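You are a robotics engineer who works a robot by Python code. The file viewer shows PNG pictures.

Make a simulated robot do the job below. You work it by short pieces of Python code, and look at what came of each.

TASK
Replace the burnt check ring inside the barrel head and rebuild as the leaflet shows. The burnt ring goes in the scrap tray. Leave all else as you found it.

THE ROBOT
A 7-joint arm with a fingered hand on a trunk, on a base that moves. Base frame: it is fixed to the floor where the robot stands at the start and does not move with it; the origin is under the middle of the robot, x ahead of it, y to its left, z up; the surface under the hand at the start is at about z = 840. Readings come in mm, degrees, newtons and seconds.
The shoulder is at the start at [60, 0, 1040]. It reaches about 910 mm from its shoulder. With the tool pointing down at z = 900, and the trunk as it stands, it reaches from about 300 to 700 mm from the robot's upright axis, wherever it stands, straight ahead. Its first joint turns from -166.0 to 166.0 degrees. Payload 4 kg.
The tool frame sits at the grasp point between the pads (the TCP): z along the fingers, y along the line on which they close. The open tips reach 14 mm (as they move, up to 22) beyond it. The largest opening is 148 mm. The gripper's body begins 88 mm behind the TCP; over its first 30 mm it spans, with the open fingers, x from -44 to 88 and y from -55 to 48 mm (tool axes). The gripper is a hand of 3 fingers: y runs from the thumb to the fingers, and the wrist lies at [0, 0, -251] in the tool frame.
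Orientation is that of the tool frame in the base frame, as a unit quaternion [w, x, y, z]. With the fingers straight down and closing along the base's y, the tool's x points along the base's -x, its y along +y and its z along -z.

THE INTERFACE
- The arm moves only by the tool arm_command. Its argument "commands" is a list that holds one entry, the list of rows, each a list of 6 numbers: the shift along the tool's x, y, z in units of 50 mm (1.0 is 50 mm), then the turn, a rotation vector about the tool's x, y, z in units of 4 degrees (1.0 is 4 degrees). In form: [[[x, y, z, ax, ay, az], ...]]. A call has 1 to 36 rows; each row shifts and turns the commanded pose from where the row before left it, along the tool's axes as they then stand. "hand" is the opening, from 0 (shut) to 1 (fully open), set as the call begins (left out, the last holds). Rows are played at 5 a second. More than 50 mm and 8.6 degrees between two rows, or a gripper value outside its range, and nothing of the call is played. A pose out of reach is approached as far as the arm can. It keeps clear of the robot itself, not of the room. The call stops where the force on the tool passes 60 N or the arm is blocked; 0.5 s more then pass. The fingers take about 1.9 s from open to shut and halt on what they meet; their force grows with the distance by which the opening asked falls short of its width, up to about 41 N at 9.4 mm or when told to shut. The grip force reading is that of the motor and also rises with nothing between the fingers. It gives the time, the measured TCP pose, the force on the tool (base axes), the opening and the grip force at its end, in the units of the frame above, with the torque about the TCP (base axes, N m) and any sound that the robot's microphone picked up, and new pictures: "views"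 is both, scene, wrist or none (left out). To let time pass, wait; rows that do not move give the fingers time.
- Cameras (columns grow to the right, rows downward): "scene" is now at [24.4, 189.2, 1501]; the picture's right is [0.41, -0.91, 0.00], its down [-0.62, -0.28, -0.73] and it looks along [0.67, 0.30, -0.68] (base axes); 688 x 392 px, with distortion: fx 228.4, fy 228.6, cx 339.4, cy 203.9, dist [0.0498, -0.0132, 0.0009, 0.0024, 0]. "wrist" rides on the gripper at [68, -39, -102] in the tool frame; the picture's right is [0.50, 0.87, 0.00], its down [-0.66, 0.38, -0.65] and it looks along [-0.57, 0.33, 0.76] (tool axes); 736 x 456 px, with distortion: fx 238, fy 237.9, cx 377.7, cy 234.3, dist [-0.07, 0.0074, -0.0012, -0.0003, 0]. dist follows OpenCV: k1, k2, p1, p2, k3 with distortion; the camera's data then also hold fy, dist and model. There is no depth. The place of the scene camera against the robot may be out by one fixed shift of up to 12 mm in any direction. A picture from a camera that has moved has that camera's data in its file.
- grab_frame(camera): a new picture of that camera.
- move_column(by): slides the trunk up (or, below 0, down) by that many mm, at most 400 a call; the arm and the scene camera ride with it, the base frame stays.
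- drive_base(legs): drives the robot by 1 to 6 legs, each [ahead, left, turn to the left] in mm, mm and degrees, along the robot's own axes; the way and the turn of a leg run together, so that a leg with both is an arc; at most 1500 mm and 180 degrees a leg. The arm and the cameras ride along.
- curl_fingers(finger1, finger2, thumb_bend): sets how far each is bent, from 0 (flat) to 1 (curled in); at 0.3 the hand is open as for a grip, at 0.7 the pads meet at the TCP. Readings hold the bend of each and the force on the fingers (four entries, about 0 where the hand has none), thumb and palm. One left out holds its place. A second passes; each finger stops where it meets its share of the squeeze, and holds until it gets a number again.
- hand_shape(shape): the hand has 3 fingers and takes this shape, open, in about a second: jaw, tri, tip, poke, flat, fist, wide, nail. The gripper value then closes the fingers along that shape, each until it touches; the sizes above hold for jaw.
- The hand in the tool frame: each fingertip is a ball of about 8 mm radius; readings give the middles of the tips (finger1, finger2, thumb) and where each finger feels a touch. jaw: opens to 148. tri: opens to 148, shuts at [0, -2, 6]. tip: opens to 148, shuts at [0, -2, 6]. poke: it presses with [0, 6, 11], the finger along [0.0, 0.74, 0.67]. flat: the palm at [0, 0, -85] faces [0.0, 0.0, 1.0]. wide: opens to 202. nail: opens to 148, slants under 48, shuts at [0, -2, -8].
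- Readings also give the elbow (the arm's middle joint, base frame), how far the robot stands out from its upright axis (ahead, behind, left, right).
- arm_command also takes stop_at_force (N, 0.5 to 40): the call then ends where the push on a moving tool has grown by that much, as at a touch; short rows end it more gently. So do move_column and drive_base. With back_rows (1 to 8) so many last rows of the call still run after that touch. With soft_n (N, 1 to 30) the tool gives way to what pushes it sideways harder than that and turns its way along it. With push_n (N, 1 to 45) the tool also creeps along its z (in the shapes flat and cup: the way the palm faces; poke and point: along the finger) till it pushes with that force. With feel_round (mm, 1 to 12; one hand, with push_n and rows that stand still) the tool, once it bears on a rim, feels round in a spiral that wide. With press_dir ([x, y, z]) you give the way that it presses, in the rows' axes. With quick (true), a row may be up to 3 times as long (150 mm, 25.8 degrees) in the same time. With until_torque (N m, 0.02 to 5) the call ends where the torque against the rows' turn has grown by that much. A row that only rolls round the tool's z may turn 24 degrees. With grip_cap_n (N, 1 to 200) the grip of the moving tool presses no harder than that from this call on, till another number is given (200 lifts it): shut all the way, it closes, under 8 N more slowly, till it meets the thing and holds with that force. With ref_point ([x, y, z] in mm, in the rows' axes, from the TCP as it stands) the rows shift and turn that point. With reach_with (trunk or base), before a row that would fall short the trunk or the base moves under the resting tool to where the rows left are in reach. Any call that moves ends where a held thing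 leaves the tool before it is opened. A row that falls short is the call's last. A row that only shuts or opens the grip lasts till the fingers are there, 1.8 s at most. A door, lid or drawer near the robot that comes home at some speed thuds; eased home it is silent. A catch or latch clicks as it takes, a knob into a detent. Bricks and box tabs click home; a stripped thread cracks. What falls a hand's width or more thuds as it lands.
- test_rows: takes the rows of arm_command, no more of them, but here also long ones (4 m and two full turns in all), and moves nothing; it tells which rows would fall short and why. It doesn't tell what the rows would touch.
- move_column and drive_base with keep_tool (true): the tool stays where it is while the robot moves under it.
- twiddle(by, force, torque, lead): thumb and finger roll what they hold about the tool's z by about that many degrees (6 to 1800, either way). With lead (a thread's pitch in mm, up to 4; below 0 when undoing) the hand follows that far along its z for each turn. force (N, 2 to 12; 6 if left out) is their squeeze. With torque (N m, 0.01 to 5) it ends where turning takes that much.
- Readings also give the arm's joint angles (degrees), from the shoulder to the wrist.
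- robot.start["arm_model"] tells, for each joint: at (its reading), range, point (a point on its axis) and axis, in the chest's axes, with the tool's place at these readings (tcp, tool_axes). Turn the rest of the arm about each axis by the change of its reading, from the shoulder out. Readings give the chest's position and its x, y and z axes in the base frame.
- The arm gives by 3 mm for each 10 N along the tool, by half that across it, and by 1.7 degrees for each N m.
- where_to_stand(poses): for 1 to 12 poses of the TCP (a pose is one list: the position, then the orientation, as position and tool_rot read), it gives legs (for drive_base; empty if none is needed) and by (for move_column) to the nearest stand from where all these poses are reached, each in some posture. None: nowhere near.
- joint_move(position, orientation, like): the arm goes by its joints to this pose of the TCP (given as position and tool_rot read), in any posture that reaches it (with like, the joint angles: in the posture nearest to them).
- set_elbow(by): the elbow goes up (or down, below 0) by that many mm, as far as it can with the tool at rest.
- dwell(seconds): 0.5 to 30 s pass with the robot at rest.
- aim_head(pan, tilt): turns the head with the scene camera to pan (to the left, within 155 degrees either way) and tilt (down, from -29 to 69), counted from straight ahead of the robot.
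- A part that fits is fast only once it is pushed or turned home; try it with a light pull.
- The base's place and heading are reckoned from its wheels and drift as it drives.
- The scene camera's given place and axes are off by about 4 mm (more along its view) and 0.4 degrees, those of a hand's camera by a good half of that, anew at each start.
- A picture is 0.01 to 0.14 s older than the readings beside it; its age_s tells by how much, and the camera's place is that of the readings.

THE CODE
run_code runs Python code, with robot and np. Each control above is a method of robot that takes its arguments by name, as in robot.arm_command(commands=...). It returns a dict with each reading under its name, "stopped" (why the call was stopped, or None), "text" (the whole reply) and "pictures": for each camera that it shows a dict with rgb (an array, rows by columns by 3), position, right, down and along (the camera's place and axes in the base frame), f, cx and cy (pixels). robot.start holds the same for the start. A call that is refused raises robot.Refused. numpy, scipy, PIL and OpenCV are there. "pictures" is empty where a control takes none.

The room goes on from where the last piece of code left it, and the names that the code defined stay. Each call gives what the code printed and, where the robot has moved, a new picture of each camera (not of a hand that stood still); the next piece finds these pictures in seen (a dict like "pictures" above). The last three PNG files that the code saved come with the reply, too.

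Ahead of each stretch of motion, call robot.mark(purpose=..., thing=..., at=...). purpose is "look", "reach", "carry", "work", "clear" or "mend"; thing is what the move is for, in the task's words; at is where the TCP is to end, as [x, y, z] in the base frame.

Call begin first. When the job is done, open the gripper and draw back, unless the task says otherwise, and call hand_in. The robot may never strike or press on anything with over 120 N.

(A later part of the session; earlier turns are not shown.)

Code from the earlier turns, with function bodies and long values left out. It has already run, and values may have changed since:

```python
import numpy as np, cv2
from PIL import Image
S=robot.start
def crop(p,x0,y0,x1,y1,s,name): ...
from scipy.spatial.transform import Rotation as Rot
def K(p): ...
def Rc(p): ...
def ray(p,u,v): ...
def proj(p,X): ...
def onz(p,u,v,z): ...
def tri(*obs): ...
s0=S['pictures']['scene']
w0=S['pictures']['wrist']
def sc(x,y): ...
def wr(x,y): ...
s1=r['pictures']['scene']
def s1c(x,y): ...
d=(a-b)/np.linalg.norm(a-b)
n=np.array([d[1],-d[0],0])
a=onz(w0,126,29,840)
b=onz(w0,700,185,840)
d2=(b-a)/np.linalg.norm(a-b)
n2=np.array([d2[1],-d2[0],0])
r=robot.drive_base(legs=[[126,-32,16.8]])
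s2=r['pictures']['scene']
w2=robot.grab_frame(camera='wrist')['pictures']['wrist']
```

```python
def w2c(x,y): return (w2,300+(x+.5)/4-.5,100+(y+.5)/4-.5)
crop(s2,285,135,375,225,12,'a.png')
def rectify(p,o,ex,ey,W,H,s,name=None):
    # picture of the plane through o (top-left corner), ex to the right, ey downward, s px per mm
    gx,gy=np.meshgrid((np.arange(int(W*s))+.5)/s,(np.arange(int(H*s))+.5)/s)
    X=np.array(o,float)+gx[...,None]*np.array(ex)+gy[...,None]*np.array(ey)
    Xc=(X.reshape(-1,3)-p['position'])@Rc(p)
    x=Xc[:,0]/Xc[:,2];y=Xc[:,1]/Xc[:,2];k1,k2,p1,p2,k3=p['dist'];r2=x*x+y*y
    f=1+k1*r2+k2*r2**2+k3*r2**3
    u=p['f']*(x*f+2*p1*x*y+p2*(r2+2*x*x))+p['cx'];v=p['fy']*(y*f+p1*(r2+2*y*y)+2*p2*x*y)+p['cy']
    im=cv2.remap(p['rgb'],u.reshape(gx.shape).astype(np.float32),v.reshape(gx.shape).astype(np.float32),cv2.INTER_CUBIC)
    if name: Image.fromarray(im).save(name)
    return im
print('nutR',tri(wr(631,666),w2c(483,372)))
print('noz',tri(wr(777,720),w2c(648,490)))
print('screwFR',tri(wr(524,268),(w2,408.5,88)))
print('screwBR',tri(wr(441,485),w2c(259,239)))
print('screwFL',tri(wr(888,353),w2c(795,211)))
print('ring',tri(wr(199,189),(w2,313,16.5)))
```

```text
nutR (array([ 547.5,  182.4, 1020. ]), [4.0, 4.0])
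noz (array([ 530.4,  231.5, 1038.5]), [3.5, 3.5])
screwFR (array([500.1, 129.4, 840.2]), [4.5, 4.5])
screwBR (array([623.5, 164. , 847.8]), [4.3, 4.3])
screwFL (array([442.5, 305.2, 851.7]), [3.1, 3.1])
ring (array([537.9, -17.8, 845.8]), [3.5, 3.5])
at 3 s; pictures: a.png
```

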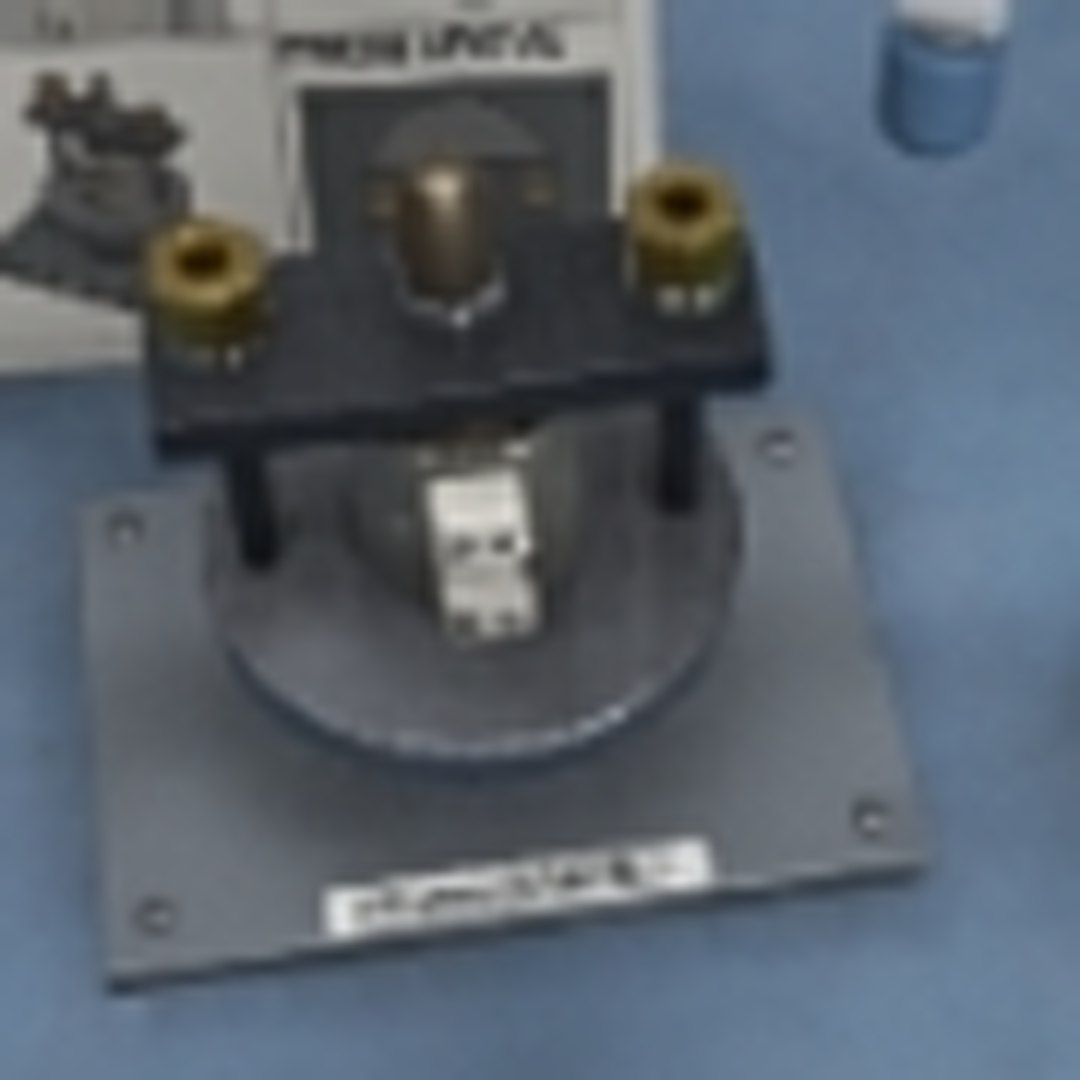

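```python
def s2c(x,y): return (s2,285+(x+.5)/12-.5,135+(y+.5)/12-.5)
print('nutR',tri(s2c(682,202),w2c(483,372)))
print('nutL',tri(s2c(205,260),w2c(755,527)))
print('screwFR',tri(s2c(871,815),(w2,408.5,88)))
print('screwBR',tri(s2c(779,444),w2c(259,239)))
print('screwFL',tri(s2c(155,914),w2c(795,211)))
last=r
def q2R(q): return Rot.from_quat([q[1],q[2],q[3],q[0]]).as_matrix()
def Rdown(yaw):
    # fingers down; yaw = heading of the tool's -x
    return Rot.from_euler('z',yaw,degrees=True).as_matrix()@np.diag([-1.,1,-1])
def yawof(R): return np.degrees(np.arctan2(-R[1,0],-R[0,0]))
def pose(): return np.array(last['position'],float),q2R(last['tool_rot'])
def torows(p,R,poses):
    rows=[]
    for P,Q in poses:
        d=R.T@(np.array(P)-p); a=Rot.from_matrix(R.T@Q).as_rotvec(degrees=True)
        rows.append([*(d/50),*(a/4)]); p,R=np.array(P),Q
    return [[float(x) for x in row] for row in rows]
def curve(pts,rad=30):
    pts=[np.array(p,float) for p in pts]; out=[pts[0]]
    for i in range(1,len(pts)-1):
        a,b,c=pts[i-1],pts[i],pts[i+1]; la=np.linalg.norm(b-a);lc=np.linalg.norm(c-b)
        if la<1e-6 or lc<1e-6: continue
        ra=min(rad,la*(0.5 if i>1 else 0.9));rc=min(rad,lc*(0.5 if i<len(pts)-2 else 0.9))
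        A=b+(a-b)/la*ra;C=b+(c-b)/lc*rc
        for t in np.linspace(0,1,12): out.append((1-t)**2*A+2*t*(1-t)*b+t*t*C)
    out.append(pts[-1]); out=np.array(out)
    s=np.r_[0,np.cumsum(np.linalg.norm(np.diff(out,axis=0),axis=1))]
    return out,s
def plan(pts,R1=None,v=35,w=7.5,rad=30,rot=(0,1),nmin=2,start=None):
    p,R=start if start is not None else pose()
    if R1 is None: R1=R
    out,s=curve([p]+list(pts),rad);L=s[-1]
    rv=Rot.from_matrix(R.T@R1).as_rotvec()
    n=max(nmin,int(np.ceil(L/v)))
    while True:
        k=np.arange(n)+.5; sp=np.minimum(1,np.minimum(k,n-k)/2.5); u=np.cumsum(sp)/sp.sum()
        f=np.clip((u-rot[0])/(rot[1]-rot[0]),0,1)
        if np.diff(np.r_[0,u]).max()*L<=v and np.diff(np.r_[0,f]).max()*np.degrees(np.linalg.norm(rv))<=w: break
        n+=1
    poses=[(np.array([np.interp(ui*L,s,out[:,j]) for j in range(3)]) if L>1e-6 else p,R@Rot.from_rotvec(rv*fi).as_matrix()) for ui,fi in zip(u,f)]
    return torows(p,R,poses)
def show(r):
    R=q2R(r['tool_rot'])
    print('t',r['time_s'],'pos',r['position'],'yaw %.1f'%yawof(R),'z',np.round(np.degrees(R[:2,2]),2).tolist(),'F',r['wrist_force'],'T',r['torque'],'w',r['width'],'gf',r['gripper_force'],'stop',r['stopped'])
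    for l in r['text'].split('\n'):
        if l.split(':')[0] not in ('time_s','position','tool_rot','wrist_force','torque','width','gripper_force','shape','bend','finger forces','fingertips','joint angles','elbow','trunk travel left (down, up)','robot x, y, heading','stands out','chest position','chest axes','head pan, tilt'): print('   ',l)
def cmd(rows,**kw):
    global last
    for i in range(0,len(rows),36):
        last=robot.arm_command(commands=[rows[i:i+36]],**kw)
        if last['stopped']: break
    show(last); return last
def go(pts,R1=None,v=35,w=7.5,rad=30,rot=(0,1),nmin=2,still=0,**kw):
    return cmd(plan(pts,R1,v,w,rad,rot,nmin)+[[0.]*6]*still,**kw)
def wpic(): return robot.grab_frame(camera='wrist')['pictures']['wrist']
def spic(): return robot.grab_frame(camera='scene')['pictures']['scene']
robot.mark(purpose="reach",thing="right nut",at=[546,180,1075])
go([[546,180,1075]],Rdown(17))
w3=wpic()
crop(w3,230,100,560,400,4,'a.png')
```

```text
nutR (array([ 543. ,  179.9, 1031.9]), [0.6, 0.6])
nutL (array([ 514.8,  282.6, 1026.5]), [1.7, 1.7])
screwFR (array([496.1, 125.1, 864.8]), [3.4, 3.4])
screwBR (array([613.4, 160.8, 869.9]), [0.5, 0.5])
screwFL (array([441.9, 303.9, 859.2]), [0.4, 0.4])
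t 4.6 pos [545.7, 181.7, 1074.9] yaw 16.8 z [-0.21, -0.15] F [0.2, 1.2, -0.1] T [0.02, 0.02, 0.01] w 147.9 gf 0.1 stop None
    joints allow a turn about the tool's z of: [250.0, -90.0]
at 5 s; pictures: scene, wrist, a.png
```

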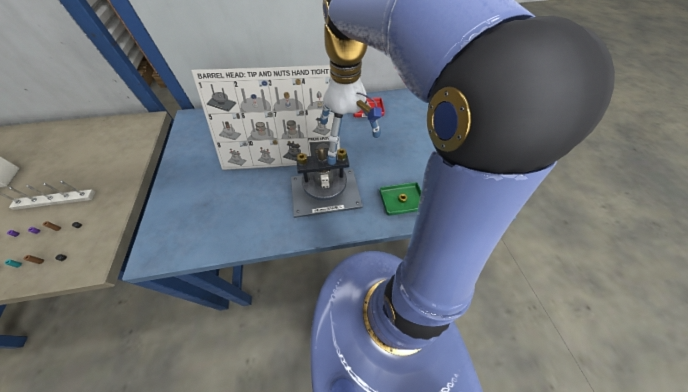

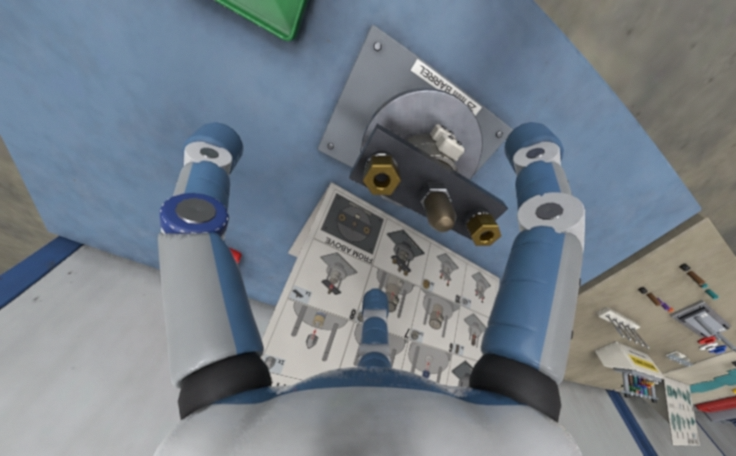

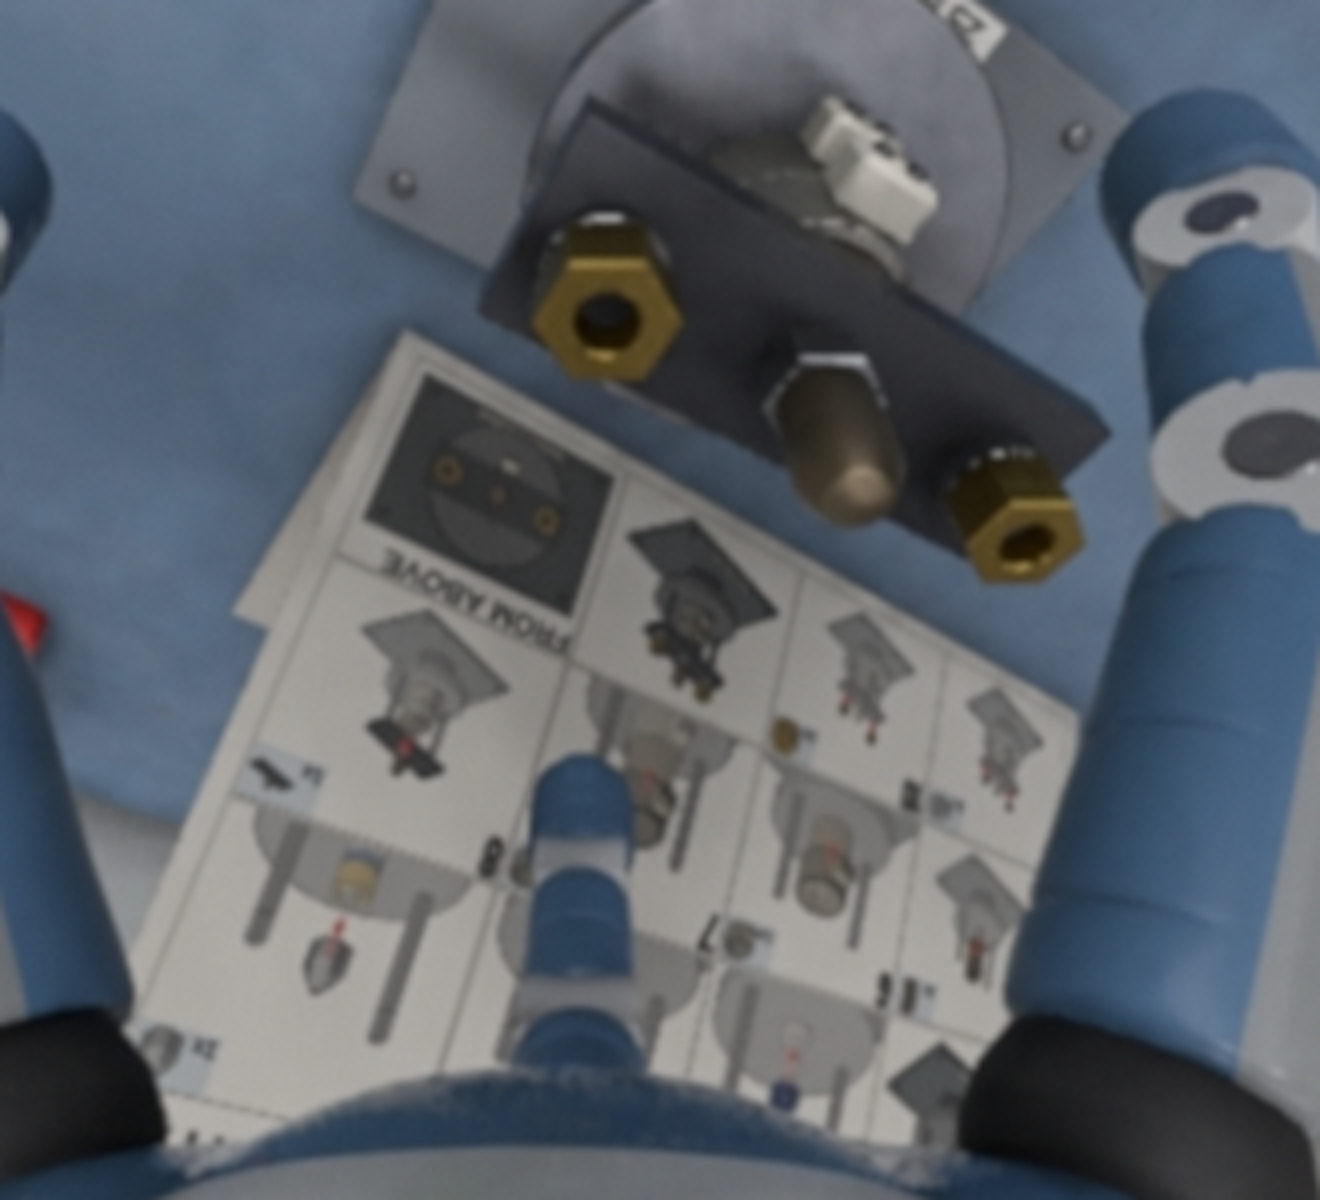

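```python
def w3c(x,y): return (w3,230+(x+.5)/4-.5,100+(y+.5)/4-.5)
prs={'nutR c':((483,372),(607,320)),'nutR v1':((534,372),(684,322)),'nutR v4':((432,372),(531,320)),'nutL':((755,527),(1025,543)),
'plFR':((466,231),(595,112)),'plBR':((376,357),(479,313)),'plFL':((819,451),(1111,433)),'screwBR':((259,239),(402,182)),'screwFL':((795,211),(1076,133)),
'leafBR':((247,357),(406,329)),'abv1':((267,395),(427,374)),'abv2':((409,482),(613,479)),'abv3':((380,592),(572,616)),'abv4':((218,508),(363,519)),'tip4':((199,862),(327,962)),'seat2':((549,990),(785,1096)),'basecorner':((217,248),(353,200))}
P={}
for k,(a,b) in prs.items():
    P[k],e=tri(w2c(*a),w3c(*b));print(k,P[k],e)
print('screwFR',tri((w2,408.5,88),(w3,378,46)))
print(w2['position'],w3['position'])
# leaflet plane
L=np.array([P[k] for k in ('leafBR','abv1','abv2','abv3','abv4','tip4','seat2')]);c=L.mean(0)
nn=np.linalg.svd(L-c)[2][2];print(nn*100,(L-c)@nn)
ex=np.cross([0,0,1.],nn);ex/=np.linalg.norm(ex)
if ex[1]>0: ex=-ex
ey=np.cross(nn,ex)
if ey[2]>0: ey=-ey
lo=P['leafBR']-ex*420-ey*310; LEAF=(lo,ex,ey)
a=rectify(w3,lo,ex,ey,430,320,3.2,'a.png');b=rectify(w2,lo,ex,ey,430,320,3.2,'b.png')
```

```text
nutR c [ 546.2  186.9 1019.2] [0.5, 0.5]
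nutR v1 [ 536.7  197.9 1016.5] [0.7, 0.7]
nutR v4 [ 556.   177.1 1020.3] [0.3, 0.3]
nutL [ 512.5  268.7 1038.9] [0.8, 0.8]
plFR [530.7 166.5 983.8] [0.6, 0.6]
plBR [573.8 177.3 992.5] [0.8, 0.8]
plFL [486.5 350.2 940.4] [0.2, 0.2]
screwBR [618.2 165.1 856.4] [0.0, 0.0]
screwFL [440.2 310.9 847.6] [0.0, 0.0]
leafBR [662.8 203.2 852.5] [0.7, 0.7]
abv1 [661.1 215.7 872.4] [0.7, 0.7]
abv2 [647.5 302.7 864.8] [0.6, 0.6]
abv3 [674.4 307.9 921.1] [0.2, 0.2]
abv4 [697.7 224.9 916.4] [0.3, 0.3]
tip4 [ 755.5  282.7 1039.7] [0.3, 0.3]
seat2 [ 713.3  472.5 1043.4] [0.8, 0.8]
basecorner [636.7 157.6 851.4] [0.7, 0.7]
screwFR (array([496.5, 129.5, 859. ]), [0.7, 0.7])
[ 491.2   57.7 1240.8] [ 492.1  125.4 1177. ]
[-83.7 -19.5  51.1] [-2.6  6.6 -2.9  2.3 -3.4 -0.1  0.1]
at 5 s; pictures: a.png, b.png
```

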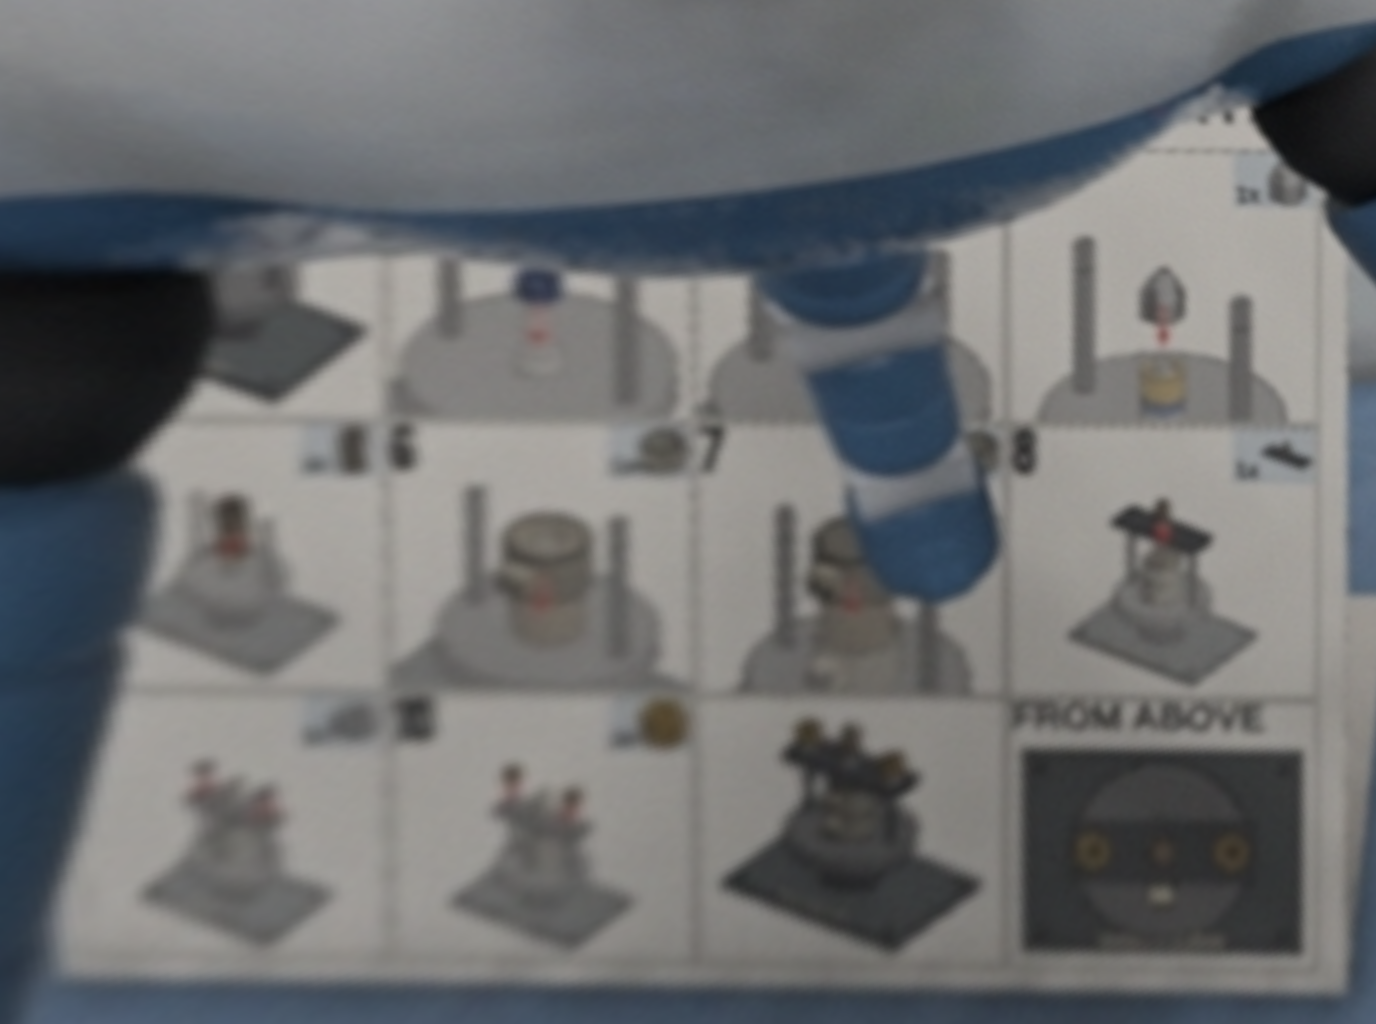

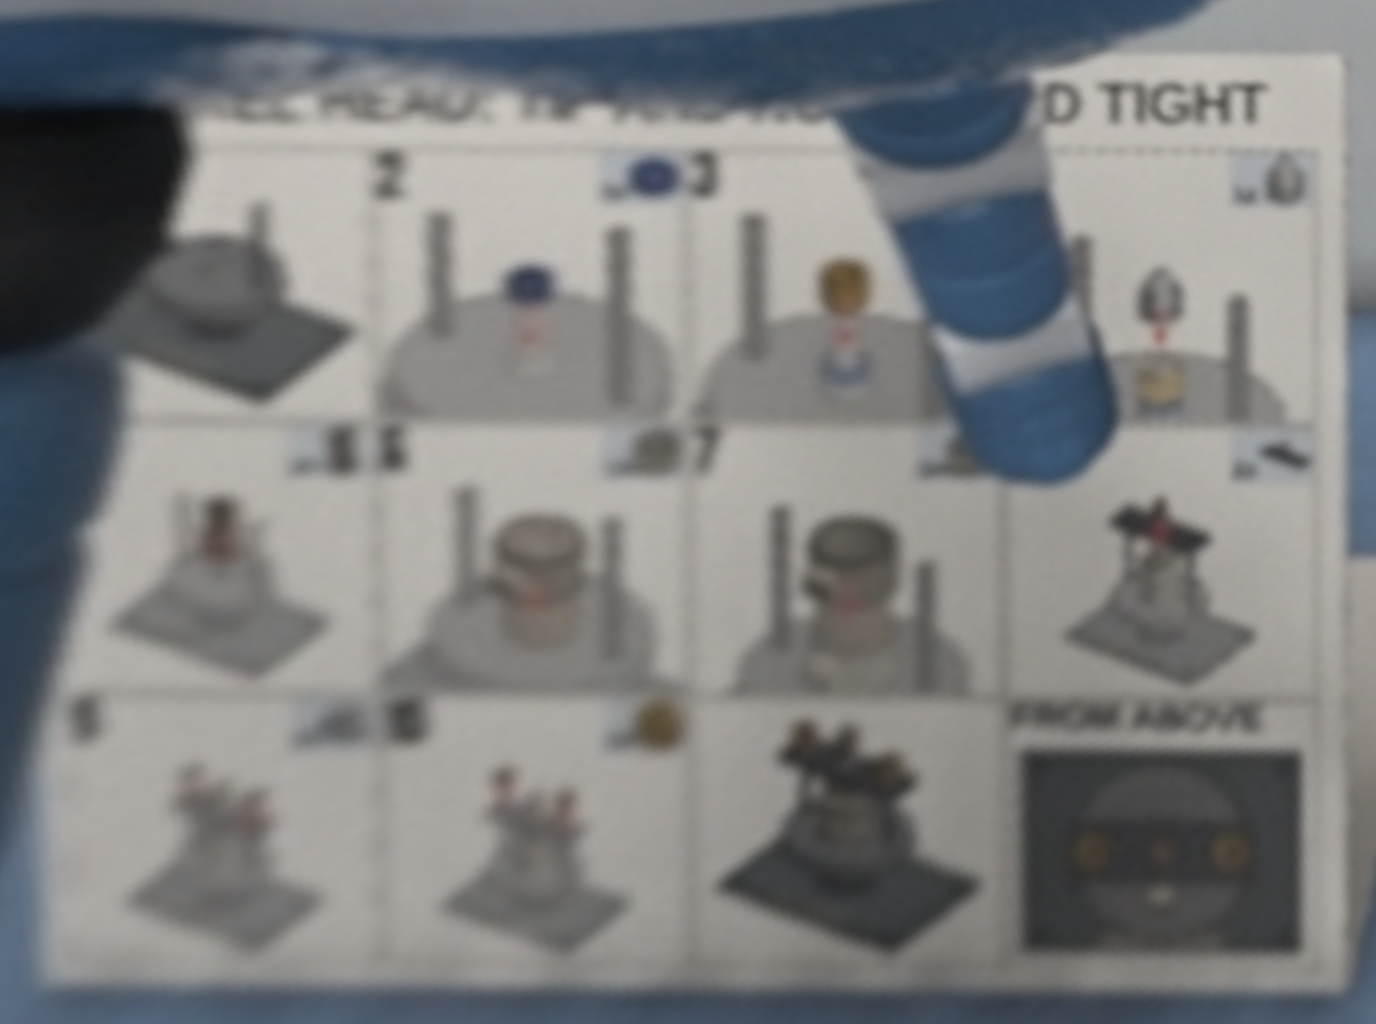

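```python
def zoom(p,x0,y0,x1,y1,s,name,gam=0.7,grid=10,marks=None):
    im=p['rgb'][y0:y1,x0:x1].astype(np.float32)/255
    im=cv2.resize(im,None,fx=s,fy=s,interpolation=cv2.INTER_CUBIC)
    im=(np.clip(im,0,1)**gam*255).astype(np.uint8).copy()
    if grid:
        for u in range((x0+grid-1)//grid*grid,x1,grid):
            X=int((u-x0+.5)*s);cv2.line(im,(X,0),(X,8),(255,255,0),1);cv2.putText(im,str(u),(X-14,22),0,.42,(255,255,0),1)
        for v in range((y0+grid-1)//grid*grid,y1,grid):
            Y=int((v-y0+.5)*s);cv2.line(im,(0,Y),(8,Y),(255,255,0),1);cv2.putText(im,str(v),(10,Y+4),0,.42,(255,255,0),1)
    if marks is not None:
        for u,v in marks:
            cv2.circle(im,(int(round((u-x0+.5)*s-.5)),int(round((v-y0+.5)*s-.5))),1,(255,0,0),-1)
    Image.fromarray(im).save(name)
    return lambda x,y:(p,x0+(x+.5)/s-.5,y0+(y+.5)/s-.5)
za=zoom(w3,340,110,520,255,7,'a.png')
zb=zoom(w2,385,135,515,250,9,'b.png')
```

```text
at 5 s; pictures: a.png, b.png
```

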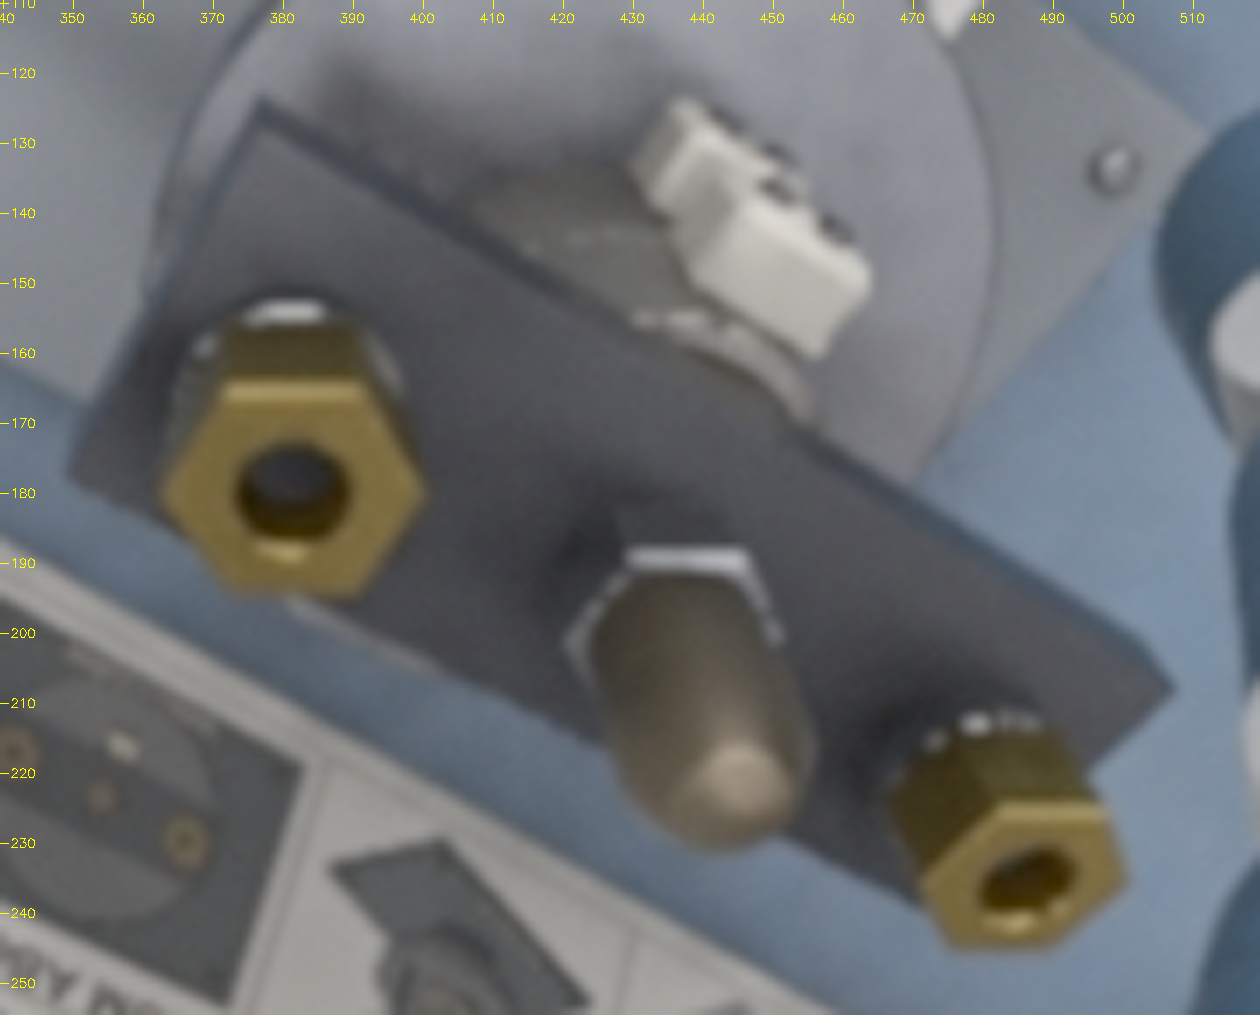

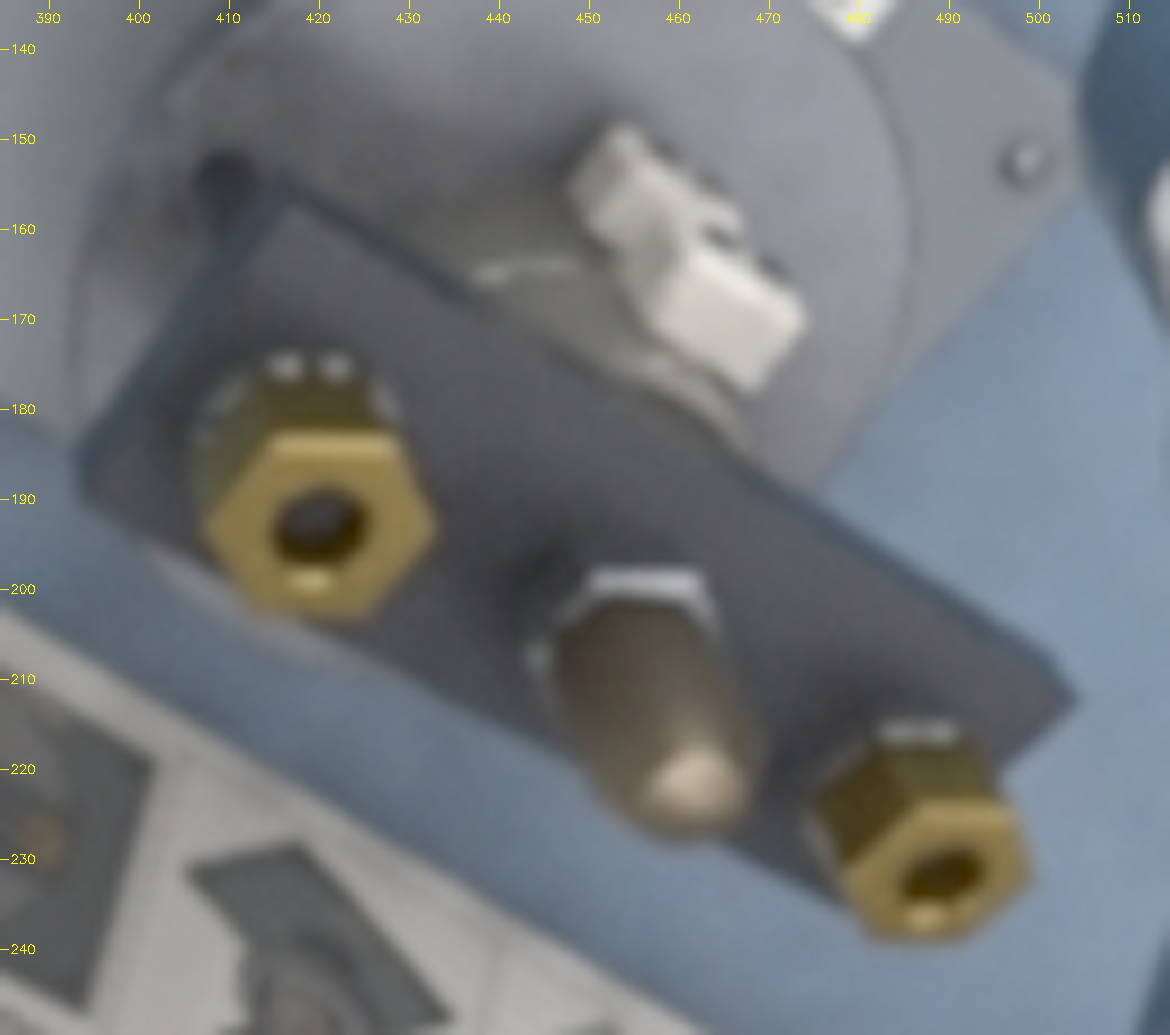

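```python
from scipy.optimize import least_squares
def adj(p,dp,dr,world=False):
    q=dict(p);R=Rc(p)
    q['position']=np.array(p['position'],float)+(np.array(dp) if world else R@np.array(dp))
    R2=R@Rot.from_rotvec(dr,degrees=True).as_matrix()
    q['right'],q['down'],q['along']=R2.T; return q
def moved(p,b):
    q=dict(p);M=Rot.from_euler('z',b[2],degrees=True).as_matrix()
    q['position']=M@np.array(p['position'],float)+[b[0],b[1],0]
    for k in ('right','down','along'): q[k]=M@np.array(p[k])
    return q
M0=dict(cx=531,cy=235,th=17,a=54,zn=1022,zp=1000,pl=72,pw=22,pt=10,rn=14,sl=95,sw=65,zs=856,hr=0,hl=0,gx=535,gy=-18,gz=860)
def FP(m,n,l,z):
    t=np.radians(m['th']); return np.array([m['cx']+n*np.cos(t)-l*np.sin(t),m['cy']+n*np.sin(t)+l*np.cos(t),z])
def hexv(m,side,k):
    ang=np.radians(m['hr' if side<0 else 'hl']+60*k-60)
    return FP(m,m['rn']*np.cos(ang),side*m['a']+m['rn']*np.sin(ang),m['zn'])
OBS=[]
def ob(f,o,sig=0.4): OBS.append((f,o[0],o[1],o[2],sig))
for z,vs,side in [(za,[(160,493),(224,385),(362,383),(429,493),(357,598),(228,598)],-1),(za,[(918,882),(998,805),(1098,805),(1131,878),(1055,951),(953,950)],1),(zb,[(200,525),(270,435),(393,434),(440,524),(368,620),(248,617)],-1),(zb,[(838,882),(922,805),(1005,805),(1036,876),(962,943),(868,943)],1)]:
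    for k,v in enumerate(vs): ob(lambda m,side=side,k=k:hexv(m,side,-k),z(*v),0.5)
for z,vs in [(za,[(270,127),(258,95),(66,472),(1177,688),(1138,636)]),(zb,[(298,207),(277,172),(80,497),(1081,698),(1045,650)])]:
    for (sn,sl,b),v in zip([(-1,-1,0),(-1,-1,1),(1,-1,0),(-1,1,0),(-1,1,1)],vs):
        ob(lambda m,sn=sn,sl=sl,b=b:FP(m,sn*m['pw'],sl*m['pl'],m['zp']-b*m['pt']),z(*v),0.6)
scr=lambda sn,sl:(lambda m:FP(m,sn*m['sw'],sl*m['sl'],m['zs']))
nut=lambda s:(lambda m:FP(m,0,s*m['a'],m['zn']))
for o in [(w2,408.5,88),(w3,378,46),s2c(871,815),sc(763,878),wr(524,268),s1c(637,705)]: ob(scr(-1,-1),o,0.5)
for o in [w2c(259,239),w3c(402,182),s2c(779,444),sc(735,690),wr(441,485),s1c(538,527)]: ob(scr(1,-1),o,0.5)
for o in [zb(1026,163),za(1113,172),s2c(155,914),sc(401,835),wr(888,353),s1c(260,853)]: ob(scr(-1,1),o,0.5)
for o in [s2c(125,527),sc(412,654),s1c(179,654)]: ob(scr(1,1),o,0.5)
for o in [s2c(682,202),sc(742,558),wr(631,666),s1c(455,372)]: ob(nut(-1),o,0.5)
for o in [s2c(205,260),sc(514,538),s1c(197,458)]: ob(nut(1),o,0.5)
for o in [(w2,313,16.5),wr(199,189),s1c(911,601),(s2,402.7,197.3)]: ob(lambda m:np.array([m['gx'],m['gy'],m['gz']]),o,0.6)
PRE=[s0,s1,w0]
def bundle(M0,OBS,fix=(),prior={}):
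    keys=[k for k in M0 if k not in fix];pics=[]
    for o in OBS:
        if not any(o[1] is p for p in pics): pics.append(o[1])
    idx=[[i for i,p in enumerate(pics) if p is o[1]][0] for o in OBS]
    nk=len(keys)
    def un(x):
        m=dict(M0);m.update(zip(keys,x[:nk]));c=x[nk:]
        cams=[]
        for i,p in enumerate(pics):
            e=c[18+6*i:24+6*i]
            q=adj(p,c[0:3]+e[:3],c[3:6]+e[3:]) if p['f']>235 else adj(adj(p,c[6:9],[0,0,0],True),c[9:12]+e[:3],c[12:15]+e[3:])
            if any(p is z for z in PRE): q=moved(q,c[15:18])
            cams.append(q)
        return m,c,cams
    sg=np.r_[[2.3,2.3,3],[.23]*3,[6]*3,[3,3,5],[.4]*3,[8,8,1.5],np.tile([.3,.3,.3,.07,.07,.07],len(pics))]
    def res(x):
        m,c,cams=un(x);r=[]
        for o,i in zip(OBS,idx): r.extend((proj(cams[i],o[0](m))[0]-[o[2],o[3]])/o[4])
        return np.r_[r,c/sg,[(m[k]-v[0])/v[1] for k,v in prior.items()]]
    x0=np.r_[[M0[k] for k in keys],np.zeros(len(sg))]
    s=least_squares(res,x0,loss='soft_l1',f_scale=2.5,x_scale='jac');m,c,cams=un(s.x)
    sd=np.sqrt(np.diag(np.linalg.inv(s.jac.T@s.jac)))
    print({k:(round(float(m[k]),1),round(float(sd[i]),1)) for i,k in enumerate(keys)})
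    print('wrist',np.round(c[:6],2).tolist(),np.round(sd[nk:nk+6],2).tolist(),'scene',c[6:15],'base',c[15:18])
    rr=s.fun[:2*len(OBS)].reshape(-1,2);print('rms',np.sqrt((rr**2).mean()),'bad',[(i,rr[i]) for i in range(len(OBS)) if np.abs(rr[i]).max()>3])
    return m,c
M,C=bundle(M0,OBS)
print(nut(-1)(M),nut(1)(M))
```

```text
{'cx': (529.4, 2.4), 'cy': (238.3, 2.6), 'th': (17.1, 0.2), 'a': (54.1, 0.4), 'zn': (1020.4, 3.1), 'zp': (993.8, 3.3), 'pl': (71.6, 0.6), 'pw': (23.6, 0.3), 'pt': (12.4, 0.8), 'rn': (14.1, 0.1), 'sl': (95.0, 0.7), 'sw': (64.9, 0.5), 'zs': (852.0, 3.9), 'hr': (0.4, 0.6), 'hl': (1.9, 0.8), 'gx': (533.9, 2.7), 'gy': (-14.1, 2.5), 'gz': (855.4, 4.6)}
wrist [0.02, -0.7, -2.66, -0.16, 0.11, -0.04] [2.14, 2.16, 2.99, 0.13, 0.15, 0.15] scene [-0.1  4.5 -4.8 -0.9  0.9  2.  -0.2  0.  -0.1] base [-1.9  4.3  0.2]
rms 0.7258305765604544 bad [(34, array([-0.8, -3.3]))]
[ 545.3  186.6 1020.4] [ 513.5  290.  1020.4]
at 5 s; pictures: none, as the robot has not moved
```

```python
robot.mark(purpose="reach",thing="right nut",at=[545.3,186.6,1018])
last=robot.hand_shape(shape='tip');show(last)
go([[545.3,186.6,1018]],Rdown(17.3),v=10,hand=42/148,still=1)
print(last['fingertips'],last['bend'])
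w4=wpic()
zc=zoom(w4,280,150,480,330,6,'a.png')
```

```text
t 5.5 pos [545.8, 181.5, 1075.0] yaw 16.8 z [-0.21, -0.15] F [-0.5, 0.6, 0.3] T [0.02, 0.01, 0.0] w 147.9 gf 0.1 stop None
t 7.9 pos [546.4, 185.3, 1017.3] yaw 17.2 z [0.36, -0.06] F [-1.6, 1.0, -1.4] T [-0.01, 0.01, 0.03] w 38.7 gf 0.0 stop None
    touch: [[12.1, 7.8, 3.4], [-9.7, 5.2, 3.1], -]
    joints allow a turn about the tool's z of: [260.0, -90.0]
[[16.6, 10.4, 2.7], [-15.9, 8.6, 3.0], [0.4, -22.9, 2.9]] [0.65, 0.66, 0.59]
at 8 s; pictures: scene, wrist, a.png
```

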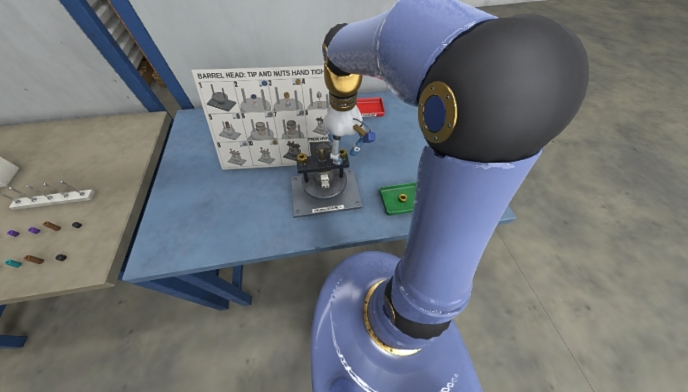

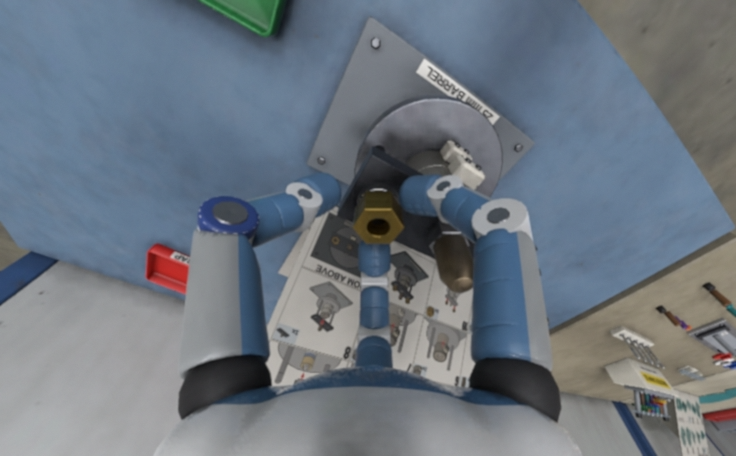

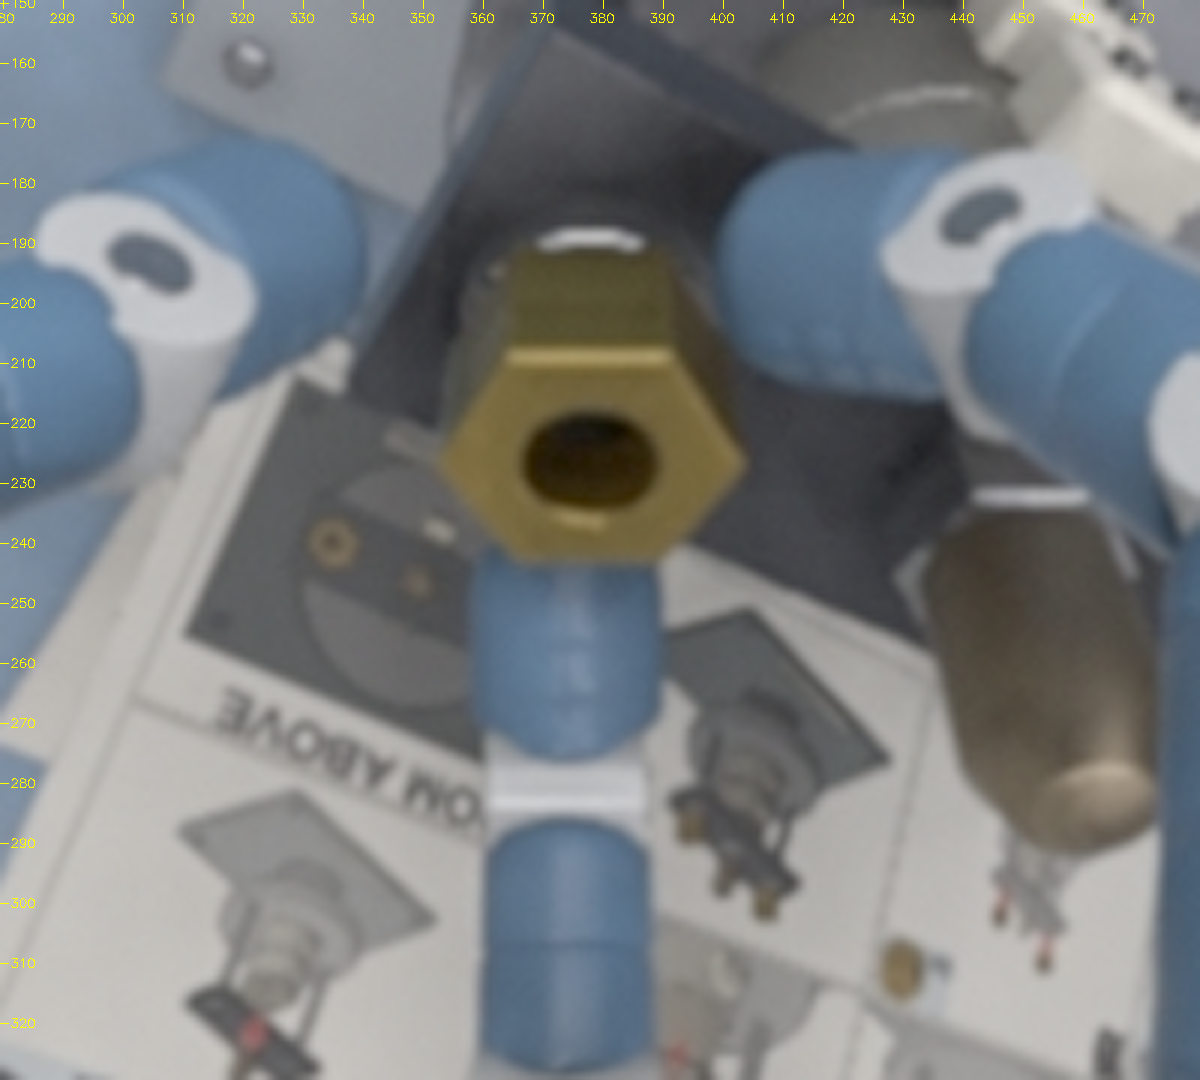

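```python
print(last['text'])
for k,v in enumerate([(436,462),(507,352),(674,352),(750,463),(667,565),(513,565)]): ob(lambda m,k=k:hexv(m,-1,-k),zc(*v),0.5)
ob(scr(1,-1),zc(247,64),0.5);ob(scr(-1,-1),(w4,376,43.5),0.6);ob(scr(-1,1),(w4,518.5,148),0.6)
M,C=bundle(M,OBS)
print(nut(-1)(M),nut(1)(M))
p,R=pose()
q=adj(w4,C[:3],C[3:6])
tips=np.array(last['fingertips'])
print(proj(q,p+tips@R.T),proj(w4,p+tips@R.T))
print(R.T@(nut(-1)(M)-p))
```

```text
time_s: 7.9
position: [546.4, 185.3, 1017.3]
tool_rot: [0.003, -0.15, 0.989, -0.001]
wrist_force: [-1.6, 1.0, -1.4]
torque: [-0.01, 0.01, 0.03]
width: 38.7
gripper_force: 0.0
shape: tip
bend: [0.65, 0.66, 0.59]
finger forces: [2.8, 1.7, 0.0, 0.1, 0.1, 0.1]
fingertips: [[16.6, 10.4, 2.7], [-15.9, 8.6, 3.0], [0.4, -22.9, 2.9]]
touch: [[12.1, 7.8, 3.4], [-9.7, 5.2, 3.1], -]
joint angles: [-4.9, 9.1, 4.3, 105.2, -1.0, 65.6, -79.9]
elbow: [268.0, 43.2, 1365.4]
joints allow a turn about the tool's z of: [260.0, -90.0]
trunk travel left (down, up): [-475.0, 115.0]
robot x, y, heading: [129.9, -15.8, 17.9]
stands out: [515.0, 343.0, 326.0, 292.0]
chest position: [131.4, -11.7, 1039.5]
chest axes: [[0.9519, 0.3063, 0.0], [-0.3063, 0.9519, -0.0001], [0.0, 0.0001, 1.0]]
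head pan, tilt: [-10.0, 58.0]
{'cx': (529.4, 2.4), 'cy': (238.6, 2.5), 'th': (17.2, 0.2), 'a': (54.2, 0.3), 'zn': (1018.8, 2.9), 'zp': (992.1, 3.0), 'pl': (71.8, 0.5), 'pw': (23.7, 0.3), 'pt': (12.5, 0.8), 'rn': (14.2, 0.1), 'sl': (95.4, 0.6), 'sw': (65.3, 0.4), 'zs': (849.7, 3.4), 'hr': (0.4, 0.4), 'hl': (1.8, 0.7), 'gx': (534.3, 2.6), 'gy': (-14.8, 2.5), 'gz': (853.4, 4.3)}
wrist [-0.49, -0.5, -1.74, -0.07, 0.15, -0.14] [2.13, 2.14, 2.84, 0.12, 0.14, 0.15] scene [-1.9  3.9 -4.5 -0.8  1.   2.2 -0.1 -0.  -0.2] base [-2.4  3.5  0.3]
rms 0.7524446706276235 bad [(34, array([-0.8, -3.6]))]
[ 545.5  186.8 1018.8] [ 513.3  290.4 1018.8]
[[406.3 209.7]
 [373.3 246.2]
 [336.6 205.1]] [[406.4 208.6]
 [373.1 245.8]
 [335.7 204.2]]
[ 0.4  1.7 -1.5]
at 8 s; pictures: none, as the robot has not moved
```

```python
def intool(pic,pr,u,v,zt):
    p,R=pr;o,d=ray(pic,u,v);o=R.T@(o-p);d=R.T@d;return o+d*(zt-o[2])/d[2]
pr4=pose()
for zt in (0,3,6,9):
    print(zt,intool(w4,pr4,418,195,zt),intool(w4,pr4,322,192,zt))
pr0=(np.array(S['position']),q2R(S['tool_rot']))
print(proj(w0,pr0[0]+np.array(S['fingertips'])@pr0[1].T))
zoom(w0,170,110,270,200,8,'a.png',marks=proj(w0,pr0[0]+np.array(S['fingertips'])@pr0[1].T))
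zoom(w0,480,110,580,200,8,'b.png',marks=proj(w0,pr0[0]+np.array(S['fingertips'])@pr0[1].T))
s4=spic();zoom(s4,310,80,390,190,9,'c.png')
```

```text
0 [27.5  9.5  0. ] [  5.5 -32.    0. ]
3 [26.3 10.9  3. ] [  3.6 -31.8   3. ]
6 [25.  12.3  6. ] [  1.7 -31.6   6. ]
9 [23.7 13.8  9. ] [ -0.3 -31.4   9. ]
[[534.2 140.2]
 [377.5 297.1]
 [224.4 138.6]]
at 8 s; pictures: a.png, b.png, c.png
```

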